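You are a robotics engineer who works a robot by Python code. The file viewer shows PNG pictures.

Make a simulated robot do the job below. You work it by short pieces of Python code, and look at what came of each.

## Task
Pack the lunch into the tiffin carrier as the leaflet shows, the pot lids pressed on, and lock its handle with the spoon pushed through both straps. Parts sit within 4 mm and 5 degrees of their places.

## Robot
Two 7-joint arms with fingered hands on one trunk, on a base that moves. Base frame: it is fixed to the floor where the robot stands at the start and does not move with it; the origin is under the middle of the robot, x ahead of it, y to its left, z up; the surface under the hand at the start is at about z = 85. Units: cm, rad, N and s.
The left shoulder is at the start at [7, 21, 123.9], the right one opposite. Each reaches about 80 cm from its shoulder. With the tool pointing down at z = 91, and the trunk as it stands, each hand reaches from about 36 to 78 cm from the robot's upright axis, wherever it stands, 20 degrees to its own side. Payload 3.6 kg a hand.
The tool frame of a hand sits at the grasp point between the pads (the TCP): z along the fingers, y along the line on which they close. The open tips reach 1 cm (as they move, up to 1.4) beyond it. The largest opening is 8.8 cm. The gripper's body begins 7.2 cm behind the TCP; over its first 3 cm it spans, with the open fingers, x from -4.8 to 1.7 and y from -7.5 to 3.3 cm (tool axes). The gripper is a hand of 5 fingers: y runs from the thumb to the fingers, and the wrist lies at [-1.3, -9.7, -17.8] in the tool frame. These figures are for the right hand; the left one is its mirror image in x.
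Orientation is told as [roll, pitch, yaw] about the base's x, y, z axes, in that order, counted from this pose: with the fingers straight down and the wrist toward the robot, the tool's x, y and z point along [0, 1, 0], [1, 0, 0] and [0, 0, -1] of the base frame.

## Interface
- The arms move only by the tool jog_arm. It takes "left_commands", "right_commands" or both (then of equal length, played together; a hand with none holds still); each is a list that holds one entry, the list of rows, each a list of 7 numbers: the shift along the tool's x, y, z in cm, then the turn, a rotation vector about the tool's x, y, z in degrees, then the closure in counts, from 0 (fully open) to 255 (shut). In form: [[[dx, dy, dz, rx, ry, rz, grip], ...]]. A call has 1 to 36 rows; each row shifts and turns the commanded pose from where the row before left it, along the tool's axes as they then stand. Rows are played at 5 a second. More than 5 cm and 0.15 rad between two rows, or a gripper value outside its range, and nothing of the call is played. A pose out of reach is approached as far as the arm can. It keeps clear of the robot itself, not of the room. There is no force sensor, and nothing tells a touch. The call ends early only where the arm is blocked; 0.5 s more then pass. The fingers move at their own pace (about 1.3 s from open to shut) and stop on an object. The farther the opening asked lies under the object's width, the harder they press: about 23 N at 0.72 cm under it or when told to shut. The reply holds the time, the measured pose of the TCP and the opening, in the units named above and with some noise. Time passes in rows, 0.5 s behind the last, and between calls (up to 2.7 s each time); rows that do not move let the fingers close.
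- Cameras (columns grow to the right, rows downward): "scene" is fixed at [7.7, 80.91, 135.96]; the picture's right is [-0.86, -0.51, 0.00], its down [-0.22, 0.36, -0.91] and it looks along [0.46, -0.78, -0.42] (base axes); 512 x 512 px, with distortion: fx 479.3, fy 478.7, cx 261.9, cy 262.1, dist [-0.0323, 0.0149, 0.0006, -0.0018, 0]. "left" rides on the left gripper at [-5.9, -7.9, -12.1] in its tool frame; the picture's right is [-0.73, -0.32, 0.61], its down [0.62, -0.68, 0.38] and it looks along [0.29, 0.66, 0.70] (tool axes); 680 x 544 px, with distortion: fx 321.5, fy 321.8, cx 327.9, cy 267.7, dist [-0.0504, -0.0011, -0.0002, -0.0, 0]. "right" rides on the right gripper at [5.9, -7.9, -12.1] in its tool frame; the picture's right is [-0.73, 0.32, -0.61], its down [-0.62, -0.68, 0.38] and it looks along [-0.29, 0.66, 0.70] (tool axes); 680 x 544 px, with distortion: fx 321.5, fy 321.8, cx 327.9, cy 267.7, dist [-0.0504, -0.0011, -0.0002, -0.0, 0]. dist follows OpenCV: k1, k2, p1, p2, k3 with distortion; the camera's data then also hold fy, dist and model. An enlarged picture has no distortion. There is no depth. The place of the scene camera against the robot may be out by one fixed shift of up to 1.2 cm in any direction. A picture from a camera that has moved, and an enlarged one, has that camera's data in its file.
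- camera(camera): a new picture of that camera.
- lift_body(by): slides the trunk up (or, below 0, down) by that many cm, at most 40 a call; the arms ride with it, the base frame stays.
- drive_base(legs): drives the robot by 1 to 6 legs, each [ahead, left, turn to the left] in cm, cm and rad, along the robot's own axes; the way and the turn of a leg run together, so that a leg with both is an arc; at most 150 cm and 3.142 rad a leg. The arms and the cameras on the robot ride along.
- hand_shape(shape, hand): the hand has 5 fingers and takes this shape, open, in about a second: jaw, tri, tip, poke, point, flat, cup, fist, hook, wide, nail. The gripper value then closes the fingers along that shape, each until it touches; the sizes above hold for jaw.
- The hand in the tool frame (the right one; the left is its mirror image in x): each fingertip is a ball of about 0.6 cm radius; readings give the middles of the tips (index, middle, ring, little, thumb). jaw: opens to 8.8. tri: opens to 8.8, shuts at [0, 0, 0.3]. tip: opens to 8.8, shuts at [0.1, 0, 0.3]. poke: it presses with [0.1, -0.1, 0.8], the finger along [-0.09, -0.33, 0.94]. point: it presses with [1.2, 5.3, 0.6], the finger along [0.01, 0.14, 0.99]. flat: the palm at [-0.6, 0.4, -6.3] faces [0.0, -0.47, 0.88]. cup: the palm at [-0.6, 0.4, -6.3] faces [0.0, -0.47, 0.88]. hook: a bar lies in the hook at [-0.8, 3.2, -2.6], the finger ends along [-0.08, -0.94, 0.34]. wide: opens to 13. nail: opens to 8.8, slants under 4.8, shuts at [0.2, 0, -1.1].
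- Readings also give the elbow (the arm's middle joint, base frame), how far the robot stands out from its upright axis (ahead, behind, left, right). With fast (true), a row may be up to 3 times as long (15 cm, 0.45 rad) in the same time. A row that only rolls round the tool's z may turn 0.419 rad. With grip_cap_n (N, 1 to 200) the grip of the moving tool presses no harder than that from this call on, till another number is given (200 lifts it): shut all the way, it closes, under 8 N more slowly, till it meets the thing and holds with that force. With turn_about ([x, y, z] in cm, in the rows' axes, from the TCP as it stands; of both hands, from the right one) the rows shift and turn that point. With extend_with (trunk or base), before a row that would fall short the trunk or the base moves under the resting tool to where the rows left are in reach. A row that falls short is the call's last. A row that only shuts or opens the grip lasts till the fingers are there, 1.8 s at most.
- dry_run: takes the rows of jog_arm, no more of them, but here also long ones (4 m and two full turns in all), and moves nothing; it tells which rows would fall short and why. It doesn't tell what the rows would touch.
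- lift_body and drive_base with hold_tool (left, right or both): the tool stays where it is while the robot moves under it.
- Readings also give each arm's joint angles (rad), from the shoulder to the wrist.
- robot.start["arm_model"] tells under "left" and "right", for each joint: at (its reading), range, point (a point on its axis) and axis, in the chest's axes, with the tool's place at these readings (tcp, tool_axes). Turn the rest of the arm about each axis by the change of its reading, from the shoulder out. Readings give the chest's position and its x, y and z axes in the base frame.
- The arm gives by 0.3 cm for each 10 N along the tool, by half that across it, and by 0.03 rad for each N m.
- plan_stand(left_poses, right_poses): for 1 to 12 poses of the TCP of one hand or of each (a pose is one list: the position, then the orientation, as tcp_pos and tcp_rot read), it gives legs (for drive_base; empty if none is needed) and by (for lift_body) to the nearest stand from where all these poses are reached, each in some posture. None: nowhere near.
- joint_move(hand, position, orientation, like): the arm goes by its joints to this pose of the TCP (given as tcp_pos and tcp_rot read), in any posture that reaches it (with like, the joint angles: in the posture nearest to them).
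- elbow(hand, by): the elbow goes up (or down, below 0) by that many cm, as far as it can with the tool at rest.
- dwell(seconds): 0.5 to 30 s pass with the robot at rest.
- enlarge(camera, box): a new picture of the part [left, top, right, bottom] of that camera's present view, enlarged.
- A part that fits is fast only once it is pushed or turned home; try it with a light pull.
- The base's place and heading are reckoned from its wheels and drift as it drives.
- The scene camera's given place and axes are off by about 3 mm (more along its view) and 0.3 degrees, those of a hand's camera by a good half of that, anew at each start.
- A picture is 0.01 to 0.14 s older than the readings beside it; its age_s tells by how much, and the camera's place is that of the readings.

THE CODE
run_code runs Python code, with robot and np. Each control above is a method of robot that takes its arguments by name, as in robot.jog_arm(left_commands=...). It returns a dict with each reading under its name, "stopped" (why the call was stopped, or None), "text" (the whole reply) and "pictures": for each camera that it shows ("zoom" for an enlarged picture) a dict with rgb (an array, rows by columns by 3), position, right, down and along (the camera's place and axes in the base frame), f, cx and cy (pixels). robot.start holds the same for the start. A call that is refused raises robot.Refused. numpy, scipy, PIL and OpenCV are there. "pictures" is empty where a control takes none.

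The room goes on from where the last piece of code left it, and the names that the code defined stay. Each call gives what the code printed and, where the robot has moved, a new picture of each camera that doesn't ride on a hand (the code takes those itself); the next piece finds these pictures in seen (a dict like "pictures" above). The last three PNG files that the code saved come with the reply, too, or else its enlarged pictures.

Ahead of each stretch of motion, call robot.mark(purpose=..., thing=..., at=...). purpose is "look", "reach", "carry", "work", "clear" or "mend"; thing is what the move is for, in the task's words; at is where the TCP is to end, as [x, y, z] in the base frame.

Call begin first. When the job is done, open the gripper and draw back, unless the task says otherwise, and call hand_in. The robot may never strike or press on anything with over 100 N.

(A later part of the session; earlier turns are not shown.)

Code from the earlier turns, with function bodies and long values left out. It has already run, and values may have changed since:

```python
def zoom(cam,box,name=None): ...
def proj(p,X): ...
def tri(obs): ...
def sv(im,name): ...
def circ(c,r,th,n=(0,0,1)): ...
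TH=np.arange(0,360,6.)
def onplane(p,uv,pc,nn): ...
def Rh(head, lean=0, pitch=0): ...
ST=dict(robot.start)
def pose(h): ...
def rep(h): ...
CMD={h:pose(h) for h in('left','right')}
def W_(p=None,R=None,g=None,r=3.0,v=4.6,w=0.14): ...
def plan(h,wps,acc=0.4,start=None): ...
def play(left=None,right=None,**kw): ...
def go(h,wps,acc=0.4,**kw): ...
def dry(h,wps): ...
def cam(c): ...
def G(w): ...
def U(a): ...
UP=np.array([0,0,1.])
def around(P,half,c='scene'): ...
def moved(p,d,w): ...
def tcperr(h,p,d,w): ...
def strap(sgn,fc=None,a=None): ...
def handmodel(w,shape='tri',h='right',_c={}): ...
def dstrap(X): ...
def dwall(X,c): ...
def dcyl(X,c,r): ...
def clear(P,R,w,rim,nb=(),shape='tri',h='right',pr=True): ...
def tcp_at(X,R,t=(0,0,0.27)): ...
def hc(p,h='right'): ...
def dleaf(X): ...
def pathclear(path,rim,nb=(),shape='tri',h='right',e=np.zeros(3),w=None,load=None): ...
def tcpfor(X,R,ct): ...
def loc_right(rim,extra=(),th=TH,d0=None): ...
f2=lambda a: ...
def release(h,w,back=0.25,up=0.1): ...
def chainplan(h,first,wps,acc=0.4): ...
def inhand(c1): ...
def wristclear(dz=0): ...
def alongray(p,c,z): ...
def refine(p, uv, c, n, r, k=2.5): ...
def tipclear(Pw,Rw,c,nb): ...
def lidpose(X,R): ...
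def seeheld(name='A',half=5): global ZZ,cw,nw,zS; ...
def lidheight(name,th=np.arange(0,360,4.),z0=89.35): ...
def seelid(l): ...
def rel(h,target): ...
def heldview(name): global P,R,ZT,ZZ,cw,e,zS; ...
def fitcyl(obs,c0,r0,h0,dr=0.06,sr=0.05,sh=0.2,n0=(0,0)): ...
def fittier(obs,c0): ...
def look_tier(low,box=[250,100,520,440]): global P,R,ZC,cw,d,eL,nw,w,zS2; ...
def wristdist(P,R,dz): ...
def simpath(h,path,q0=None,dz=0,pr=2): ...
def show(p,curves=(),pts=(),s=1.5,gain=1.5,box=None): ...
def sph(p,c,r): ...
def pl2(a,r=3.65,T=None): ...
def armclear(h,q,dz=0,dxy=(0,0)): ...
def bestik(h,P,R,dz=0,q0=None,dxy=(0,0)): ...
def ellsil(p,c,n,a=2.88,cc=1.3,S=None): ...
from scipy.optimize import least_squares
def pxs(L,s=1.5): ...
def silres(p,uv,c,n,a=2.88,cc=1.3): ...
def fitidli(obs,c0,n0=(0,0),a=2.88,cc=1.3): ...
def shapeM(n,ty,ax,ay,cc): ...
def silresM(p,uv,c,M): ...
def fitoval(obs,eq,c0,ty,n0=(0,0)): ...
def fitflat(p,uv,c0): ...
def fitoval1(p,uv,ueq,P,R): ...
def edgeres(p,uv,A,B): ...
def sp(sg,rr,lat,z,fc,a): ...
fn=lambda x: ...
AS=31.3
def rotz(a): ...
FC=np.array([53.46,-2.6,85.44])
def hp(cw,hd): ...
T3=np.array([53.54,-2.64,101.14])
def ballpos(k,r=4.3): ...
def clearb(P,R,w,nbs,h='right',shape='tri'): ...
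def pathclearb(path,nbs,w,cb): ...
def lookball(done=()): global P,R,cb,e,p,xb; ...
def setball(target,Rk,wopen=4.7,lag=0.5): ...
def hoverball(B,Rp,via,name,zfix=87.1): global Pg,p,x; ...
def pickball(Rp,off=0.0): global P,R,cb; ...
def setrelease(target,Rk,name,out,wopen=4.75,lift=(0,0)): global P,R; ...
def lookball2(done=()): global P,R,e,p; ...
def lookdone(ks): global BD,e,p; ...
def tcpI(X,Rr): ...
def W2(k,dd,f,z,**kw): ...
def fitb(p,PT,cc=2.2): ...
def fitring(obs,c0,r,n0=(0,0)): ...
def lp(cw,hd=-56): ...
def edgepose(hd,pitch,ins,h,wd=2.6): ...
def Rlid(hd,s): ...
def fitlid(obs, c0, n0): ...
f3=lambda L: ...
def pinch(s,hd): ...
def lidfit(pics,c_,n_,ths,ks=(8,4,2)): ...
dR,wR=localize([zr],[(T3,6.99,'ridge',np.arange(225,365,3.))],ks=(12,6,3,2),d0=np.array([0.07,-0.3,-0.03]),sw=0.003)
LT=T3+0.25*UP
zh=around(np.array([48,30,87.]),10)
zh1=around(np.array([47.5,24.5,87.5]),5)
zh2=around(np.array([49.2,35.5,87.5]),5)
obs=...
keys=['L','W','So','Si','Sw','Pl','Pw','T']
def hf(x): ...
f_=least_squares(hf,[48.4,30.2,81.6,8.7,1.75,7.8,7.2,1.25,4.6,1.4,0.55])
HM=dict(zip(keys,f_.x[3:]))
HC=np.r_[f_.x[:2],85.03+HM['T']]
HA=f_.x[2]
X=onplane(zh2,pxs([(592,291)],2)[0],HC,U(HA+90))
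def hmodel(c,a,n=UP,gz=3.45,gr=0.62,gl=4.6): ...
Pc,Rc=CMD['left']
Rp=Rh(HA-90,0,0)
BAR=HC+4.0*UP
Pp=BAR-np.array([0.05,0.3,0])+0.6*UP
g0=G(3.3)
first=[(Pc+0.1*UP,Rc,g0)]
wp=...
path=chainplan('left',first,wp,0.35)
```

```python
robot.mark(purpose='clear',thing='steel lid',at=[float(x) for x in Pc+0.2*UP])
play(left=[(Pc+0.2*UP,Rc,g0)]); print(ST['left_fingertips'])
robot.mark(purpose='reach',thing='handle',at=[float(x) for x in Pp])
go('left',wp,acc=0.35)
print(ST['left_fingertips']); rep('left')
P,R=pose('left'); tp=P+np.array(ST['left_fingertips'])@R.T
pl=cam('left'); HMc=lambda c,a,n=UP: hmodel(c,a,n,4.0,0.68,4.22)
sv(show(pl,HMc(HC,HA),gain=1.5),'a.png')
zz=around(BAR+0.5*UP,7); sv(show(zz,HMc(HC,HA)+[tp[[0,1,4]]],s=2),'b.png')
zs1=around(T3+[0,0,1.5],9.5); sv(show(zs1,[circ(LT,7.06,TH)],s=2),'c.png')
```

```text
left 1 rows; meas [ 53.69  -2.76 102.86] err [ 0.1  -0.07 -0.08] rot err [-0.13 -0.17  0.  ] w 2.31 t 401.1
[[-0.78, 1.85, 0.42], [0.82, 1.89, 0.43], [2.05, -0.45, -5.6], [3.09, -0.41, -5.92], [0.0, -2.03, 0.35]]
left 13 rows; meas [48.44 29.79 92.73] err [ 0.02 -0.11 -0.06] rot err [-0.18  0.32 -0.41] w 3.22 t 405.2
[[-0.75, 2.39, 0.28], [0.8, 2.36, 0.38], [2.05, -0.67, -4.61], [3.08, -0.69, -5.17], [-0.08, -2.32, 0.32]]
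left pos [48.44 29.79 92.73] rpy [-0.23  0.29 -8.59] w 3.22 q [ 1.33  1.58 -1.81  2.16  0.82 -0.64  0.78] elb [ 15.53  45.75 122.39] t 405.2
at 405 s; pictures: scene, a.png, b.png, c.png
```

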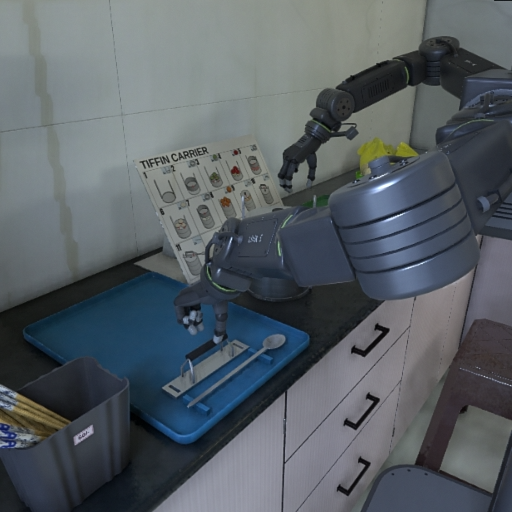

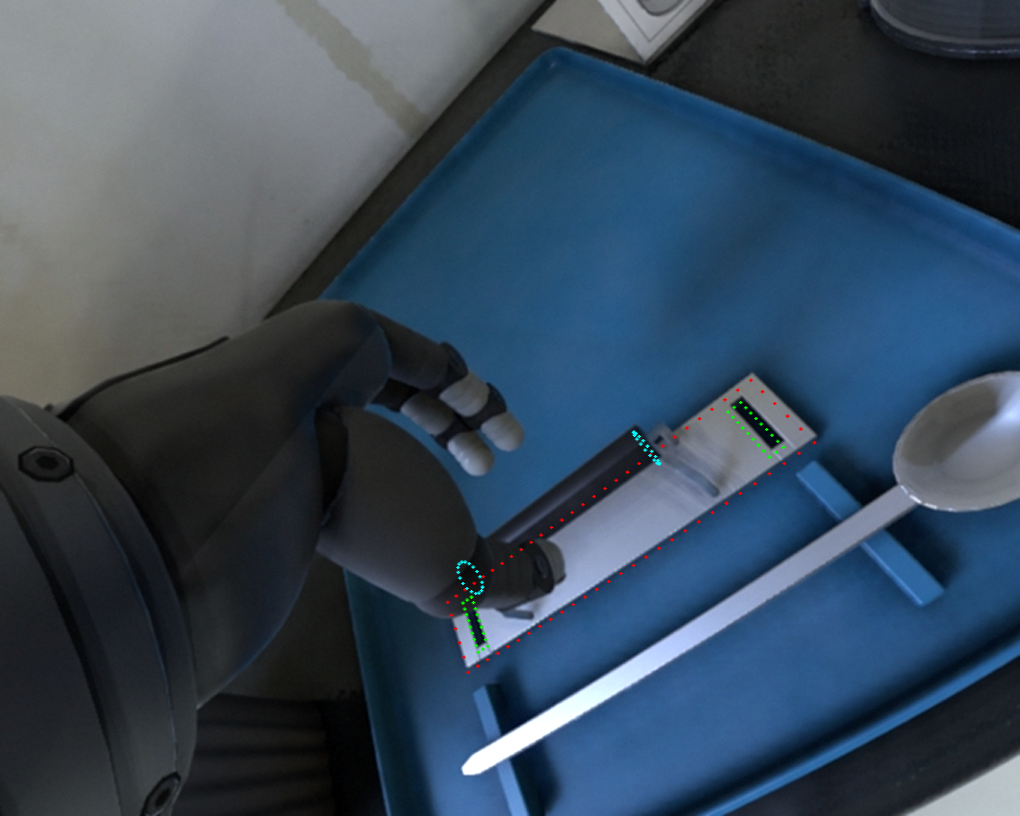

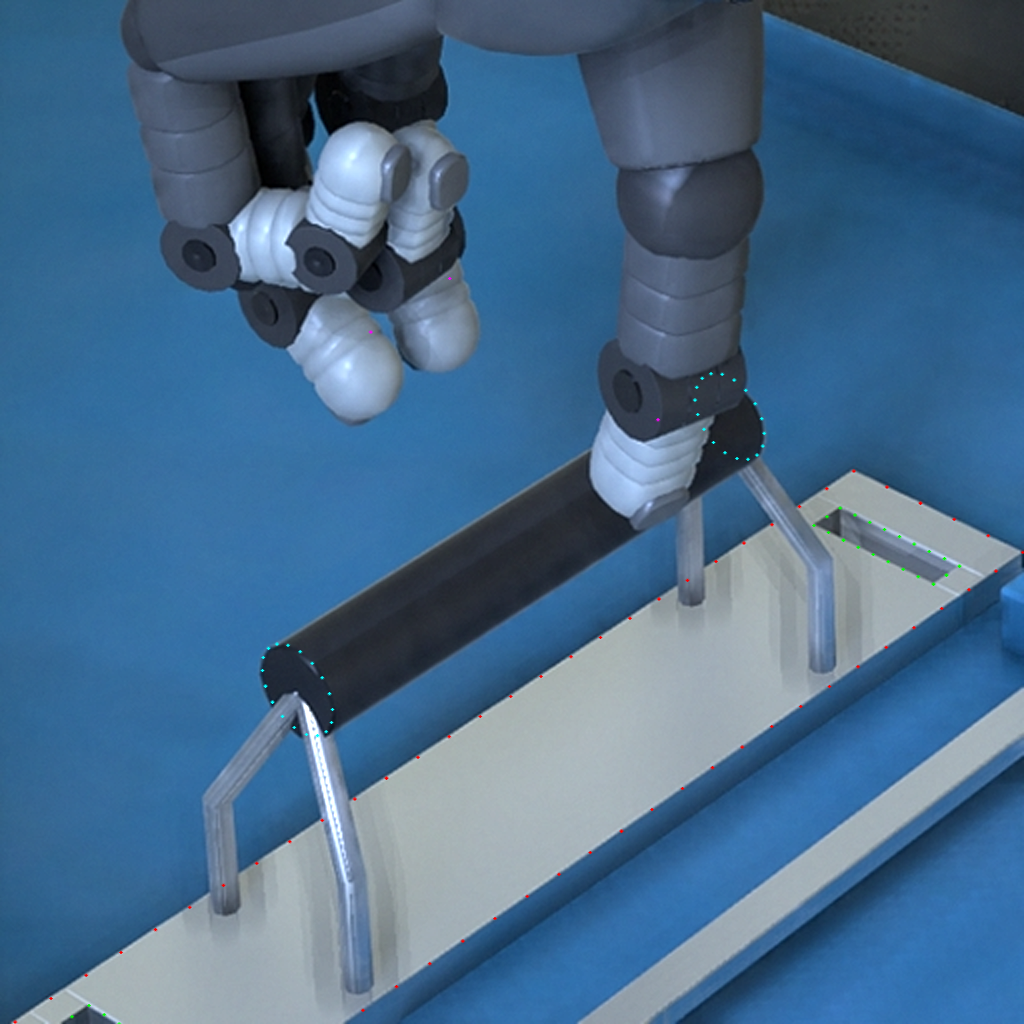

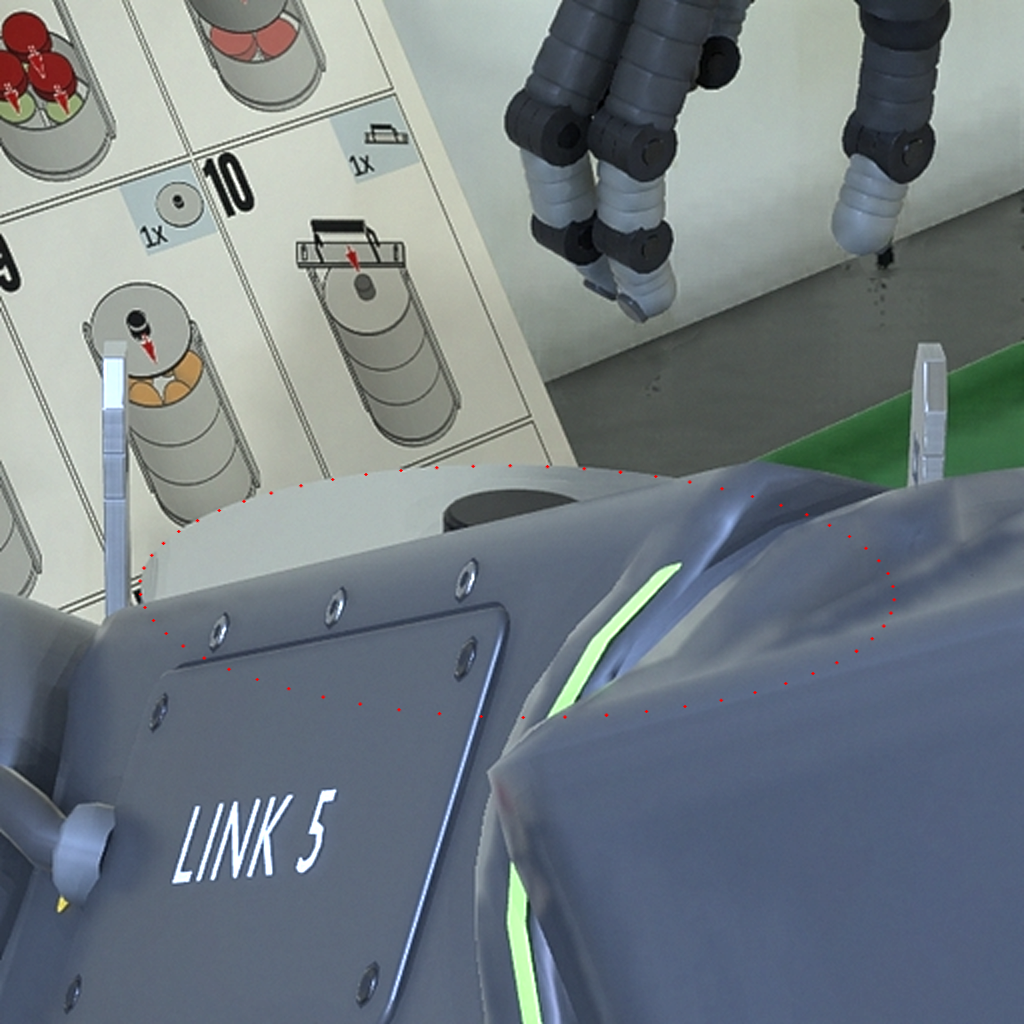

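```python
zl=zoom('left',[280,230,580,470]); sv(show(zl,HMc(HC,HA),gain=1.3),'a.png')
SP1=zoom('left',[480,220,680,380]); SP2=zoom('left',[290,400,470,544]); SP0=pl
zr=hc(zoom('right',[110,0,390,224])); zrm=moved(zr,dR,wR); HOLE12=zrm
sv(show(zrm,[circ(LT,7.06,TH)],gain=1.5),'b.png'); sv(show(SP1,gain=1.3),'c.png')
```

```text
at 405 s; pictures: a.png, b.png, c.png
```

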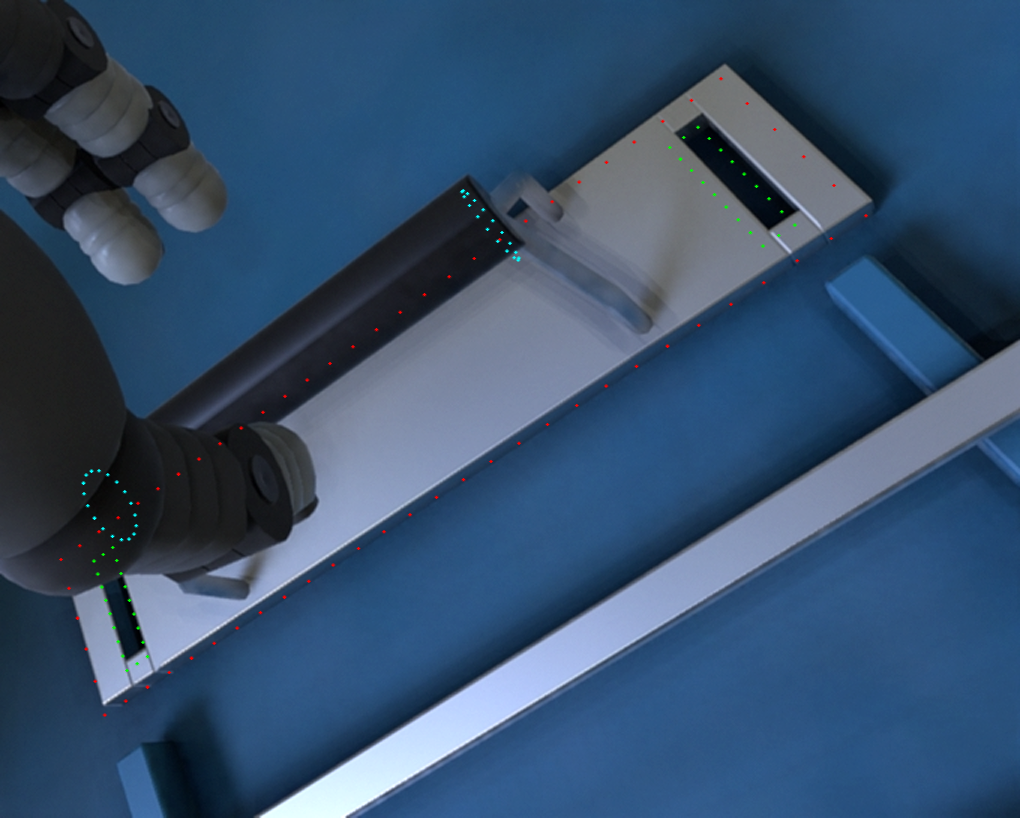

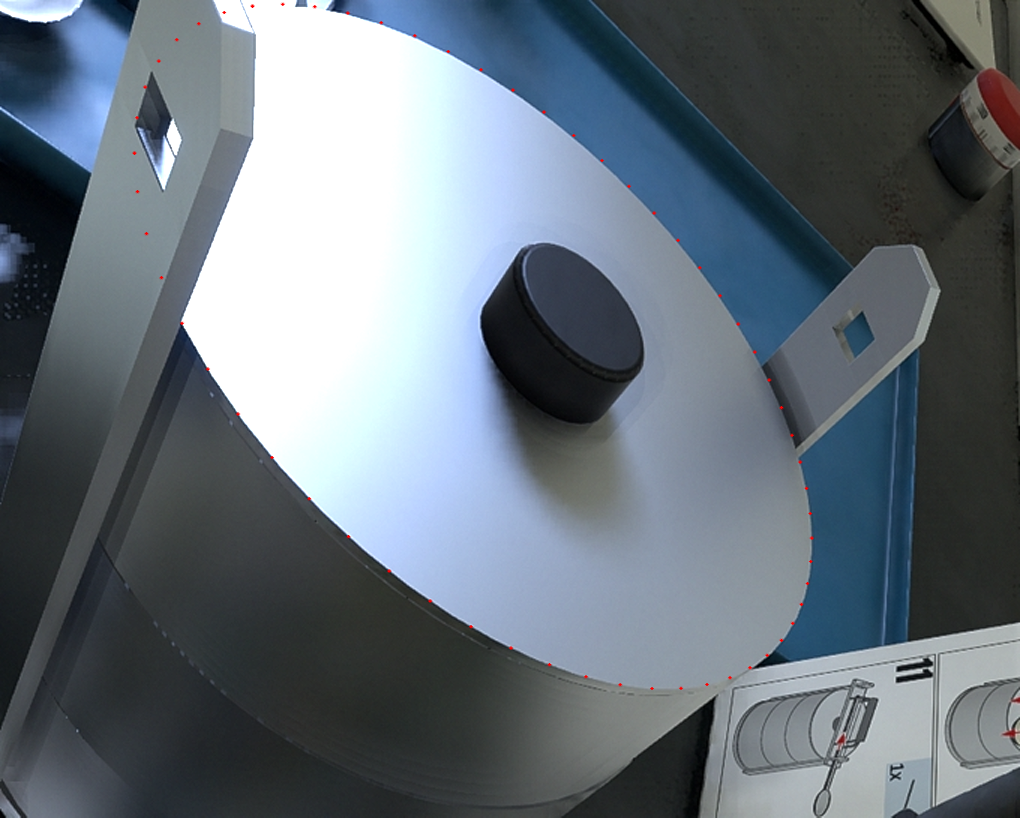

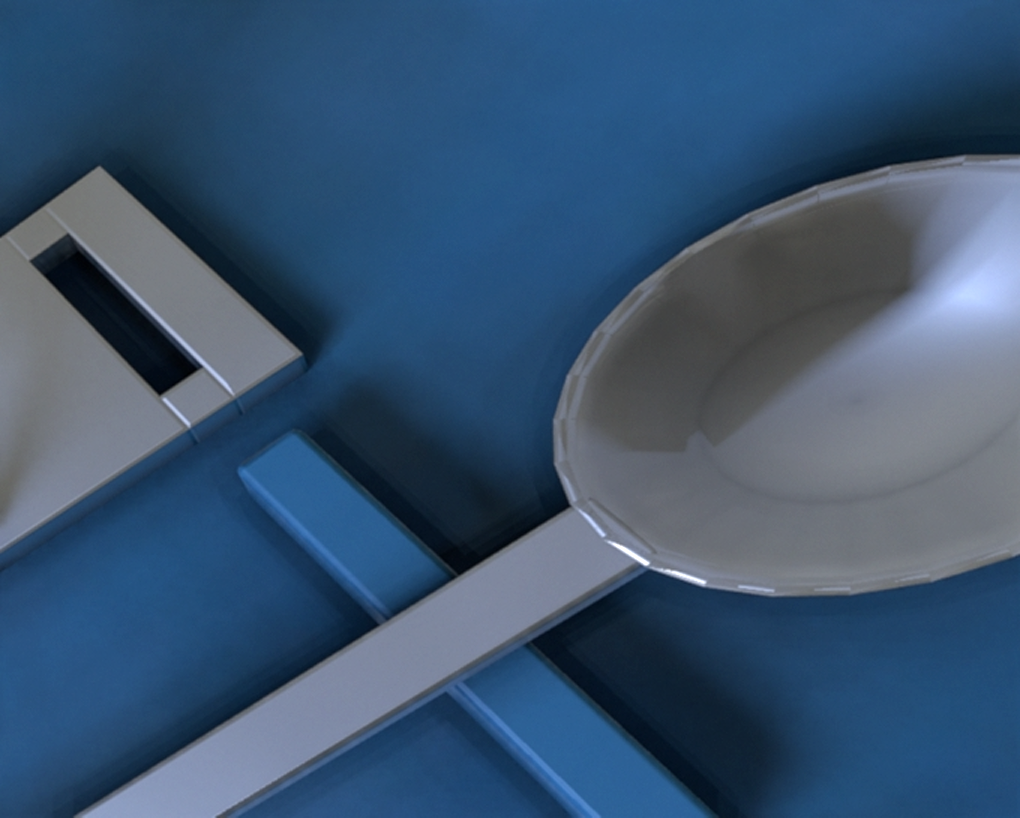

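```python
def hpt(c,a,k,n=UP):
    n=np.array(n,float); u=U(a); u=u-n*(u@n); u/=np.linalg.norm(u); v=np.cross(n,u)
    return c+u*HM[k[0]]*k[1]+v*HM[k[2]]*k[3]-(n*HM['T']*k[4] if len(k)>4 else 0)
def locpts(p,uv,X,sw=0.003,d0=np.zeros(3)):
    sc=p['f']/321.5
    f_=least_squares(lambda x:np.r_[((proj(moved(p,x[:3],x[3:]),X)-uv)/(0.3*sc)).ravel(),x[3:]/sw],np.r_[d0,0,0,0]); print('shift',f_.x[:3],np.degrees(f_.x[3:]),'rms',np.sqrt(np.mean(f_.fun[:-3]**2))*0.3*sc); return f_.x[:3],f_.x[3:]
K_=[('L',-1,'W',-1),('L',-1,'W',1),('L',1,'W',1),('So',-1,'Sw',-1),('Si',-1,'Sw',-1),('So',-1,'Sw',1),('Si',-1,'Sw',1),('So',1,'Sw',1),('Si',1,'Sw',1)]
d,w=locpts(zl,pxs([(725,64),(873,202),(104,704),(702,113),(674,133),(798,210),(770,231),(126,660),(146,648)]),np.array([hpt(HC,HA,k) for k in K_]))
zlm=moved(zl,d,w); SP0,SP1,SP2=[moved(p,d,w) for p in(SP0,SP1,SP2)]; print('e',tcperr('left',zl,d,w))
for t,us,ul in zip(tp[[0,1,4]],pxs([(437,330),(358,377),(641,466)],2),pxs([(194,198),(129,251),(272,468)])):
    X,res=tri([(zz,us),(zlm,ul)]); print(X,res,'off',X-t,'rel bar',R.T@(X-BAR))
sv(show(zlm,HMc(HC,HA),gain=1.3),'a.png')
```

```text
shift [-0.03  0.2  -0.19] [-0.01  0.04  0.11] rms 0.6318455969907287
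e [-0.05  0.21 -0.2 ]
[50.51 29.22 91.9 ] [0.03 0.03] off [-0.18  0.53 -0.54] rel bar [-0.67  2.15 -2.32]
[50.75 30.69 91.87] [0.02 0.02] off [-0.14  0.47 -0.46] rel bar [ 0.82  2.17 -2.3 ]
[46.08 30.53 91.96] [0.01 0.01] off [-0.05  0.48 -0.46] rel bar [-0.04 -2.43 -2.36]
at 405 s; pictures: a.png
```

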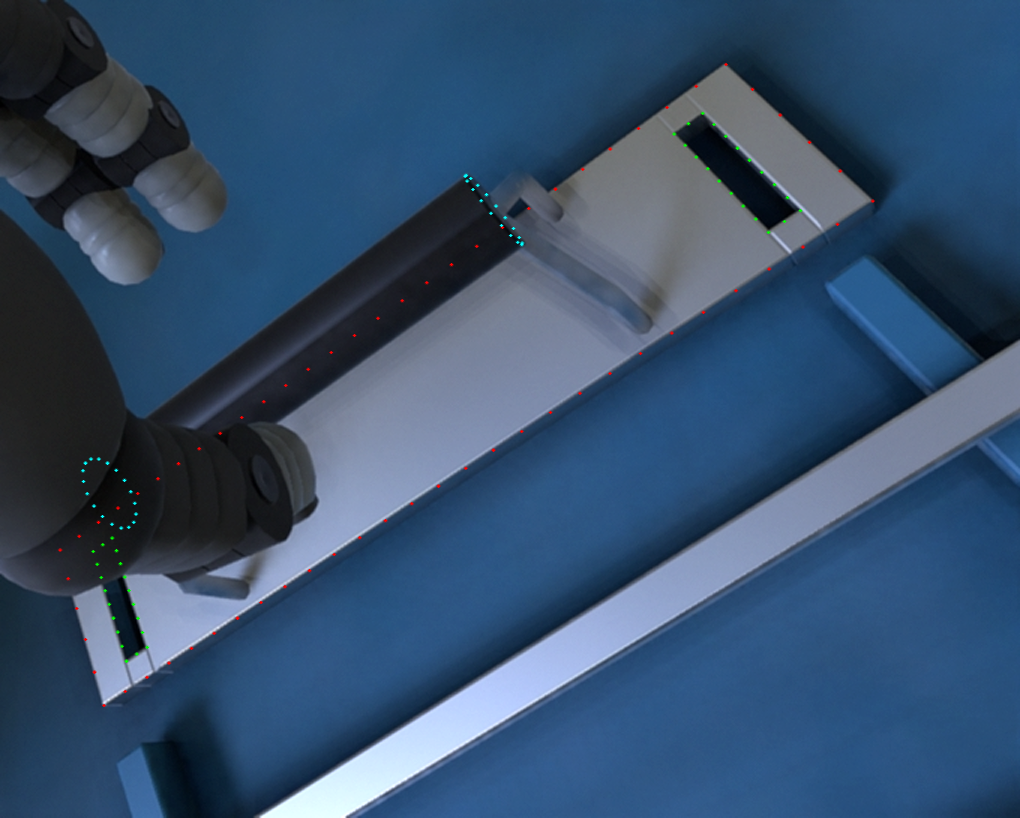

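```python
Pc,Rc=CMD['left']; Pg=Pc+Rc@[-0.03,0.13,2.5]
path=plan('left',[W_(Pg,Rc,G(2.5),v=1.2)],0.25)
play(left=path+[(Pg,Rc,G(0.3))]*2,grip_cap_n=14)
print(ST['left_fingertips'])
zl=zoom('left',[250,200,590,472]); sv(show(moved(zl,d,w),HMc(HC,HA),gain=1.5),'a.png'); zz=around(BAR-1*UP,7); sv(show(zz,HMc(HC,HA),s=2),'b.png')
```

```text
left 5 rows; meas [48.56 29.82 90.2 ] err [ 0.01 -0.03 -0.09] rot err [-0.18  0.32 -0.41] w 0.92 t 407.8
[[-0.68, 0.95, 0.27], [0.81, 0.95, 0.35], [2.25, -0.63, -5.18], [2.95, -0.67, -5.69], [0.0, -1.08, 0.21]]
at 408 s; pictures: scene, a.png, b.png
```

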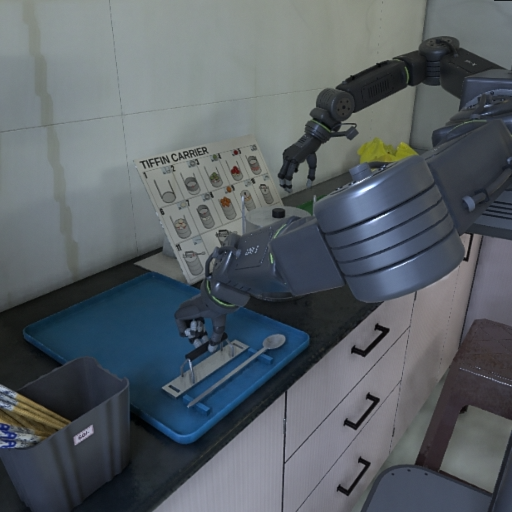

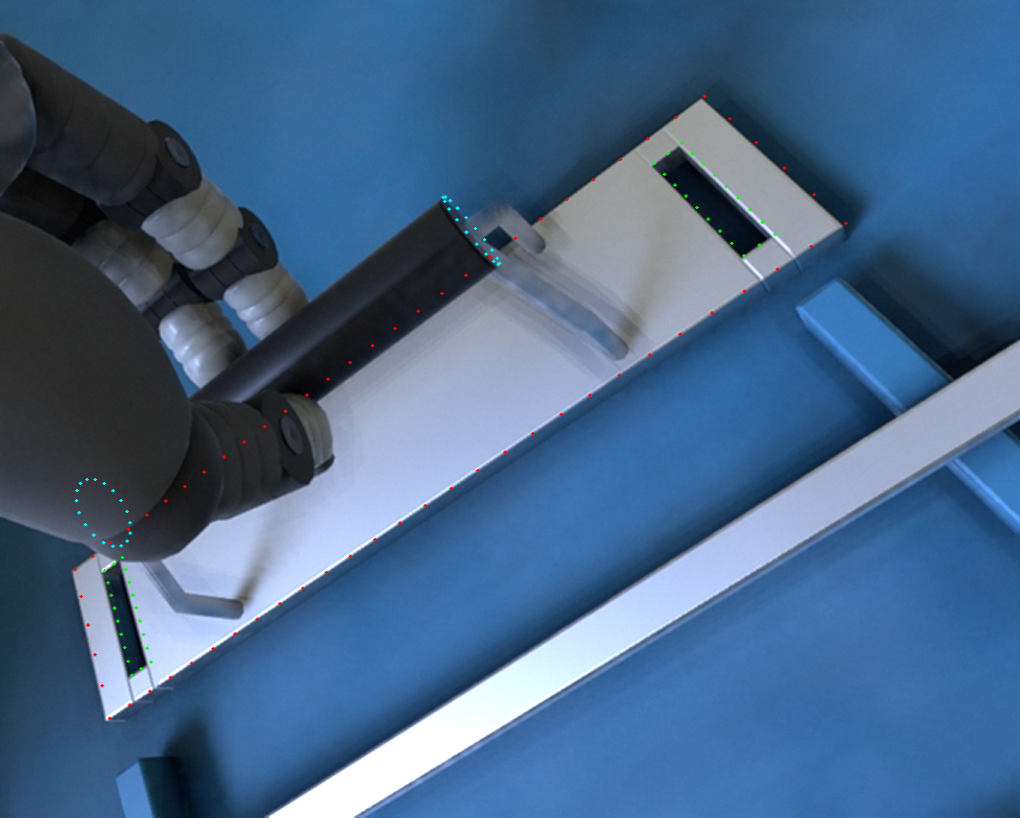

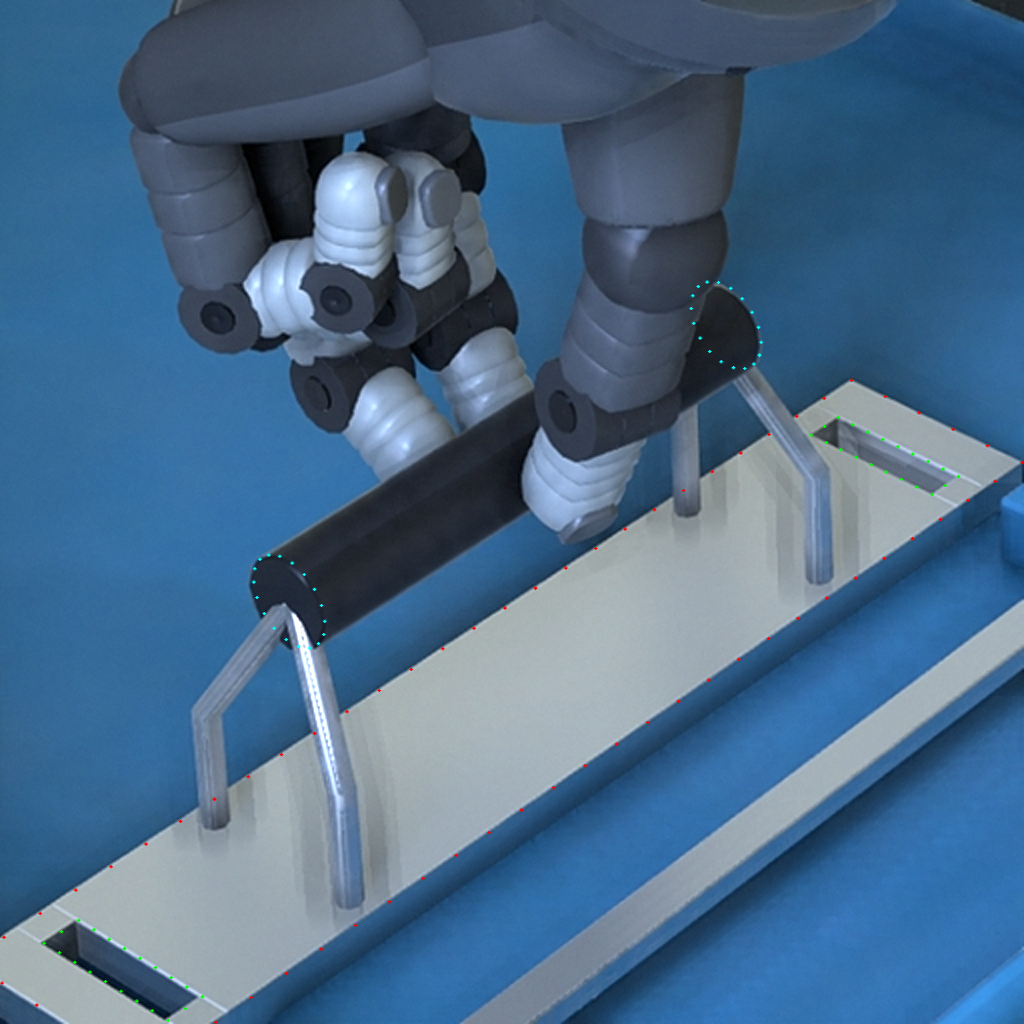

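```python
robot.mark(purpose='carry',thing='handle',at=[53.6,-2.8,108.0])
go('left',[W_(Pg+[0.25,0,4.0],Rc,v=1.5)],acc=0.25)
print(ST['left_fingertips'])
zl=zoom('left',[250,200,590,472]); zlm=moved(zl,d,w); sv(show(zlm,HMc(HC+[0.25,0,4],HA),gain=1.5),'a.png'); zz=around(HC+[0.25,0,5],10); sv(show(zz,HMc(HC+[0.25,0,4],HA),s=2),'b.png')
```

```text
left 4 rows; meas [49.07 29.85 94.2 ] err [ 0.27  0.   -0.09] rot err [-0.19  0.32 -0.35] w 0.92 t 409.1
[[-0.68, 0.95, 0.27], [0.81, 0.95, 0.35], [2.1, -0.49, -5.41], [2.97, -0.64, -5.8], [0.0, -1.08, 0.21]]
at 409 s; pictures: scene, a.png, b.png
```

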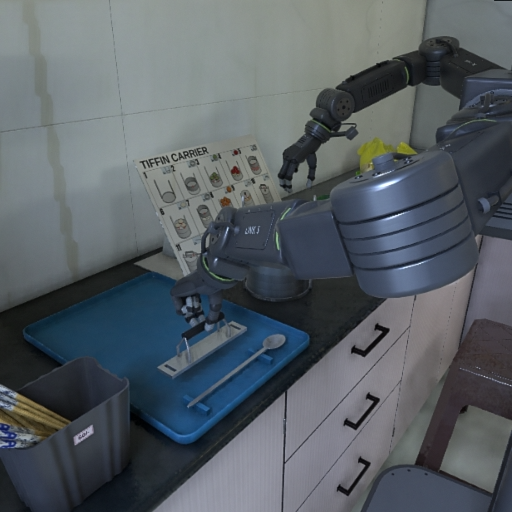

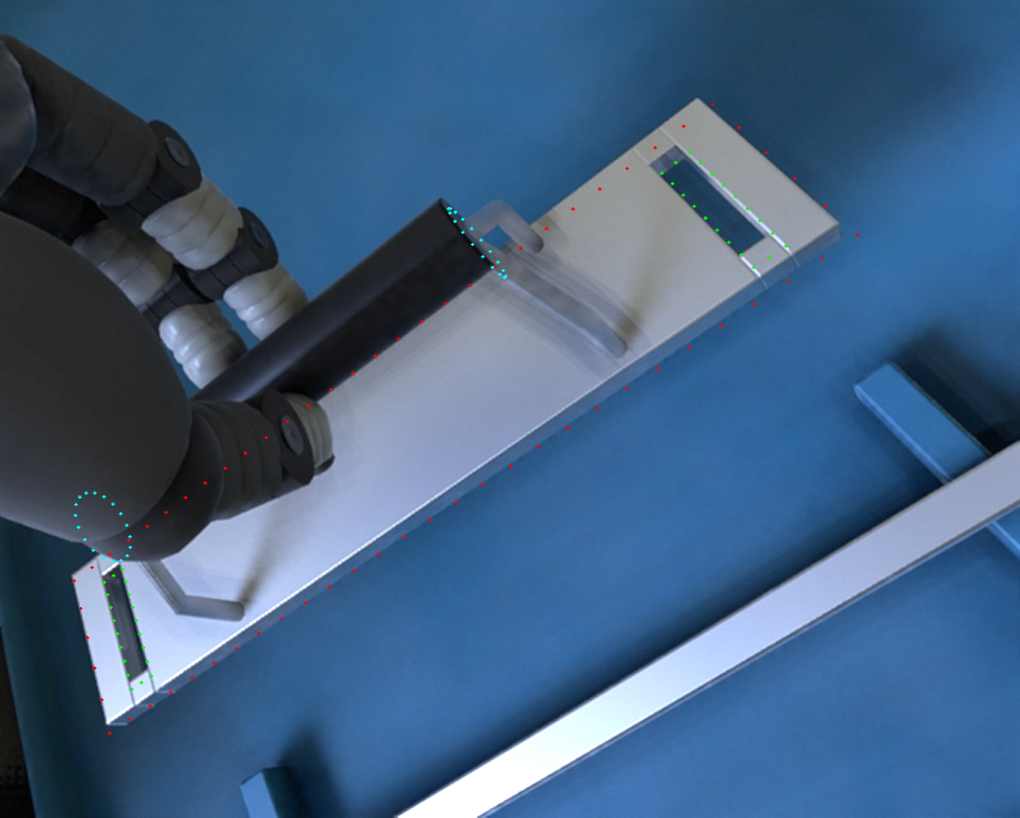

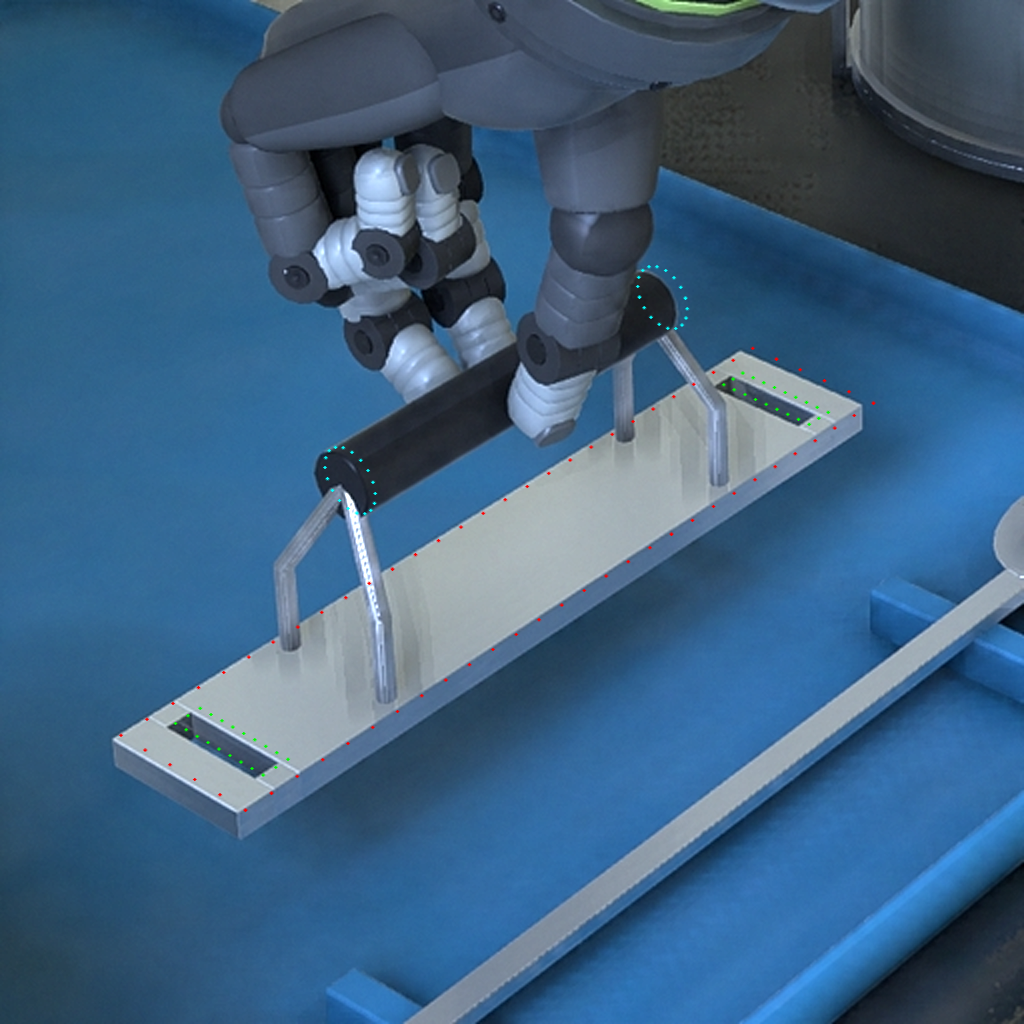

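```python
ht=Rc.T@(HC-Pg); print(ht)
Rq=Rh(AS-90,0,0); Ph=np.r_[FC[:2],107.9]-Rq@ht+[0.1,0.1,0]
wp=[W_([49.5,25,108],Rh(-18,0,0),r=7,v=3.8),W_(Ph+[-2.0,8,1.8],Rh(-48,0,0),r=5,v=3.8),W_(Ph,Rq,v=2.2)]
path=plan('left',wp,0.33); print(len(path))
for P_,R_,g in path:
    X=P_+R_@ht+np.array([R_[:,0]*a+R_[:,1]*b for a in np.linspace(-8.7,8.7,15) for b in(-1.7,0,1.7)])-0.56*UP
    print(P_,'strap %.1f'%dstrap(X).min(),'wall %.1f'%dwall(X,T3+1.7*UP).min())
r_=dry('left',wp)
```

```text
[ 0.33 -0.12  4.7 ]
15
[48.84 29.52 95.21] strap 21.3 wall 17.0
[48.96 28.71 97.52] strap 20.7 wall 16.2
[ 49.14  27.5  100.94] strap 19.7 wall 15.1
[ 49.34  25.96 104.32] strap 18.6 wall 13.7
[ 49.6   23.59 107.19] strap 16.9 wall 11.5
[ 49.91  20.52 109.27] strap 15.1 wall 9.0
[ 50.24  17.04 110.58] strap 13.5 wall 6.6
[ 50.57  13.5  111.72] strap 11.2 wall 5.1
[ 50.9    9.96 112.87] strap 8.2 wall 5.0
[ 51.28   6.57 113.72] strap 5.6 wall 5.6
[ 51.68   4.24 113.86] strap 4.0 wall 5.8
[ 52.12   2.13 113.67] strap 2.8 wall 5.6
[ 52.63   0.07 113.24] strap 2.1 wall 5.1
[ 53.12  -1.9  112.8 ] strap 1.6 wall 4.7
[ 53.34  -2.78 112.6 ] strap 1.4 wall 4.5
15 x 1 every row is in reach
left fingertips at the last pose, as now bent (base frame): [[53.3, -4.1, 112.3], [54.6, -3.3, 112.3], [54.9, -1.3, 118.0], [55.6, -0.8, 118.4], [52.8, -1.9, 112.4]]
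at 409 s; pictures: scene
```

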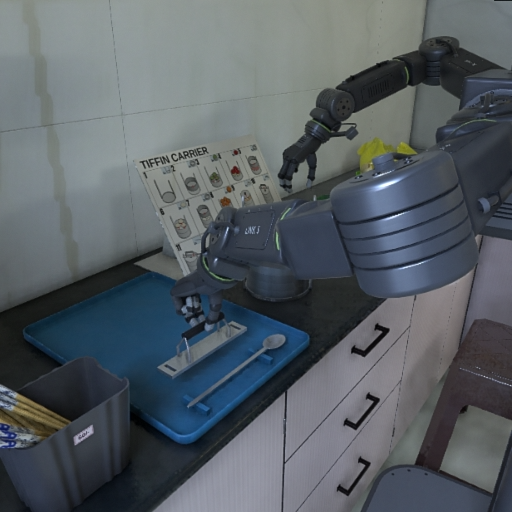

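```python
play(left=path); print(ST['left_fingertips']); rep('left')
Hh_=np.r_[FC[:2],107.9]
zs1=around(np.r_[FC[:2],106.],10.5); sv(show(zs1,HMc(Hh_,AS)+[strap(1),strap(-1)],s=2),'a.png')
pl=cam('left'); sv(show(pl,HMc(Hh_,AS)+[strap(1),strap(-1)]),'b.png')
pr=hc(cam('right')); sv(show(moved(pr,dR,wR),HMc(Hh_,AS),box=[60,0,440,260],s=2.6),'c.png')
```

```text
left 15 rows; meas [ 53.36  -2.82 112.65] err [ 0.02 -0.04  0.05] rot err [-0.18  0.29 -0.03] w 0.89 t 412.6
[[-0.68, 0.95, 0.27], [0.81, 0.95, 0.35], [2.1, -0.49, -5.41], [2.97, -0.64, -5.8], [0.0, -1.08, 0.21]]
left pos [ 53.36  -2.82 112.65] rpy [ -0.34   0.   -58.73] w 0.89 q [ 1.65  0.72 -1.44  2.    1.52 -1.09  0.3 ] elb [ 38.57  33.07 125.96] t 412.6
at 413 s; pictures: scene, a.png, b.png, c.png
```

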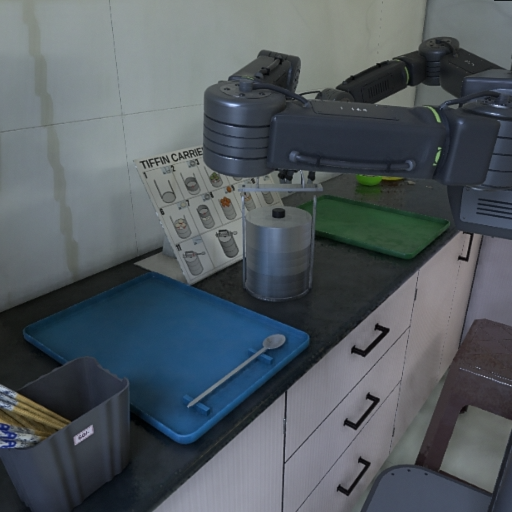

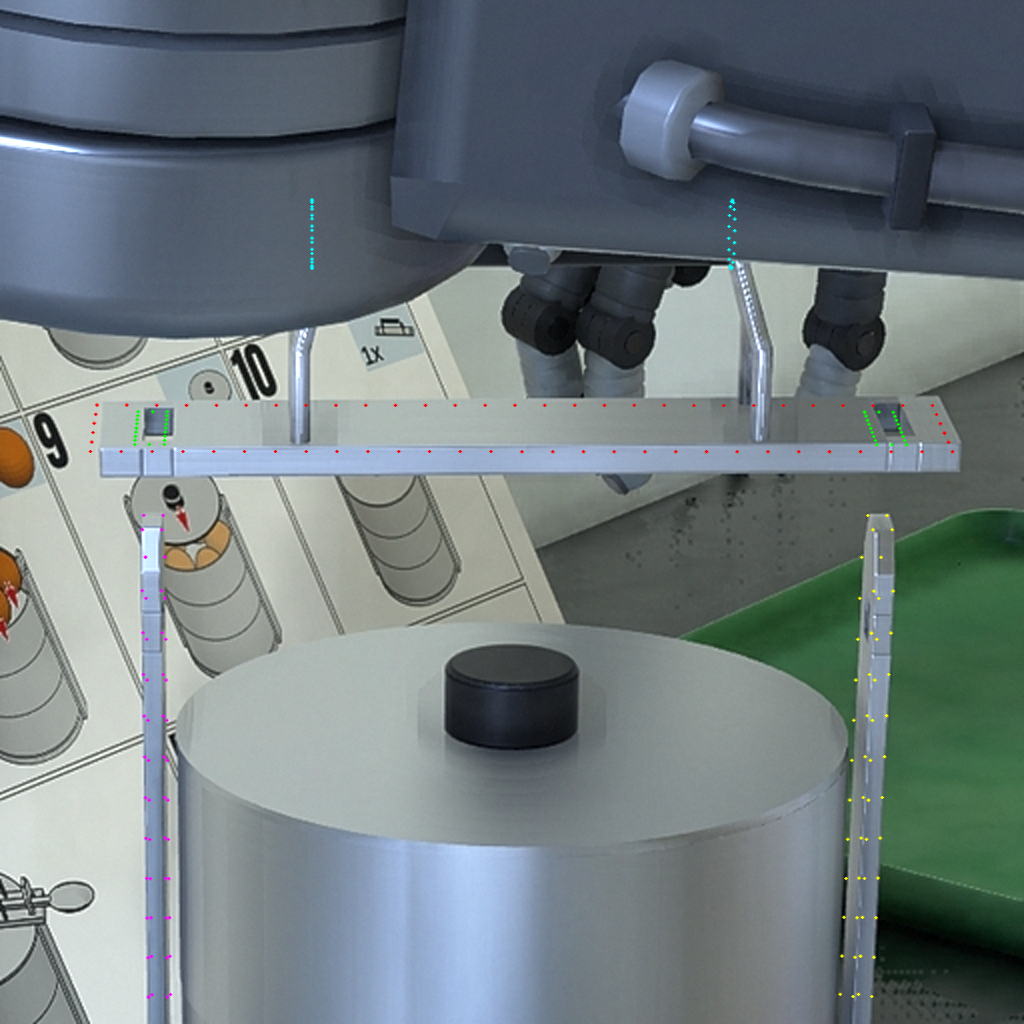

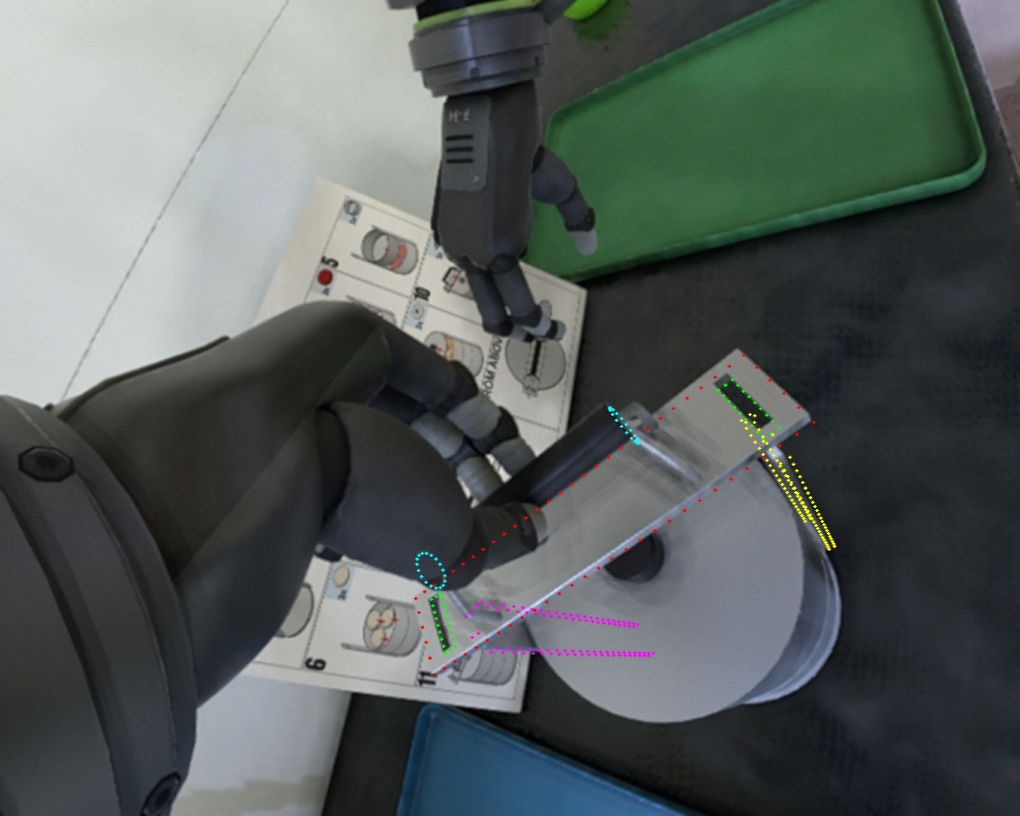

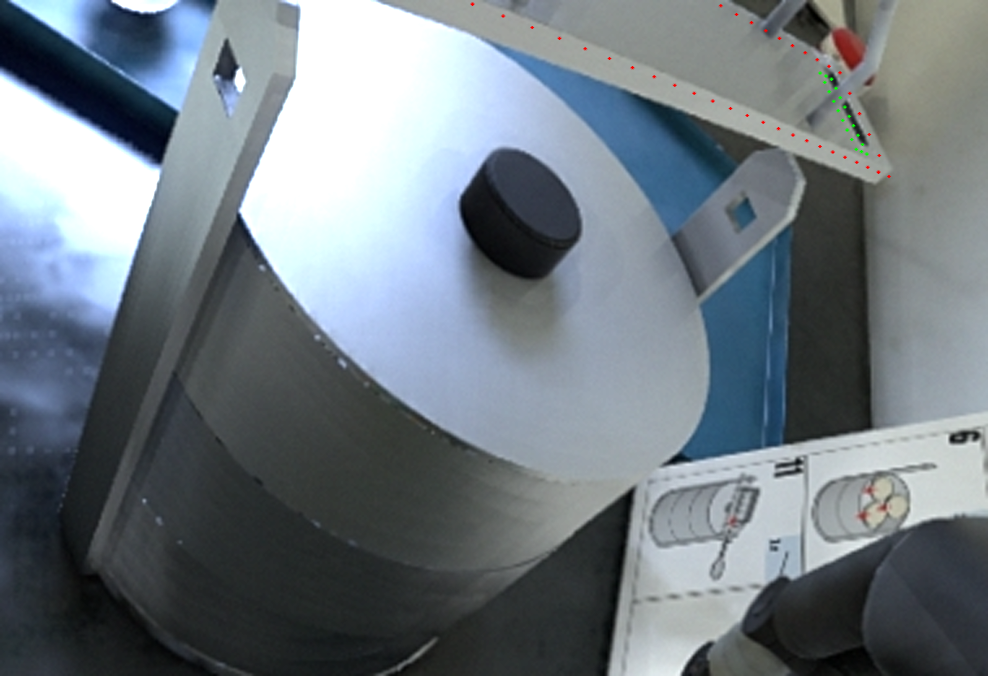

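```python
zA=around(np.r_[(FC+7.5*U(AS))[:2],105.7],4.6); zB=around(np.r_[(FC-7.5*U(AS))[:2],105.7],4.6)
zC=hc(zoom('right',[300,0,420,120])); zD=hc(zoom('right',[110,0,210,100]))
sv(show(zA,s=2),'a.png'); sv(show(zB,s=2),'b.png'); print(zC['rgb'].shape,zD['rgb'].shape)
sv(np.hstack([show(zC,s=1.5),show(zD,s=1.5)]),'c.png')
```

```text
(545, 680, 3) (545, 680, 3)
at 413 s; pictures: a.png, b.png
```

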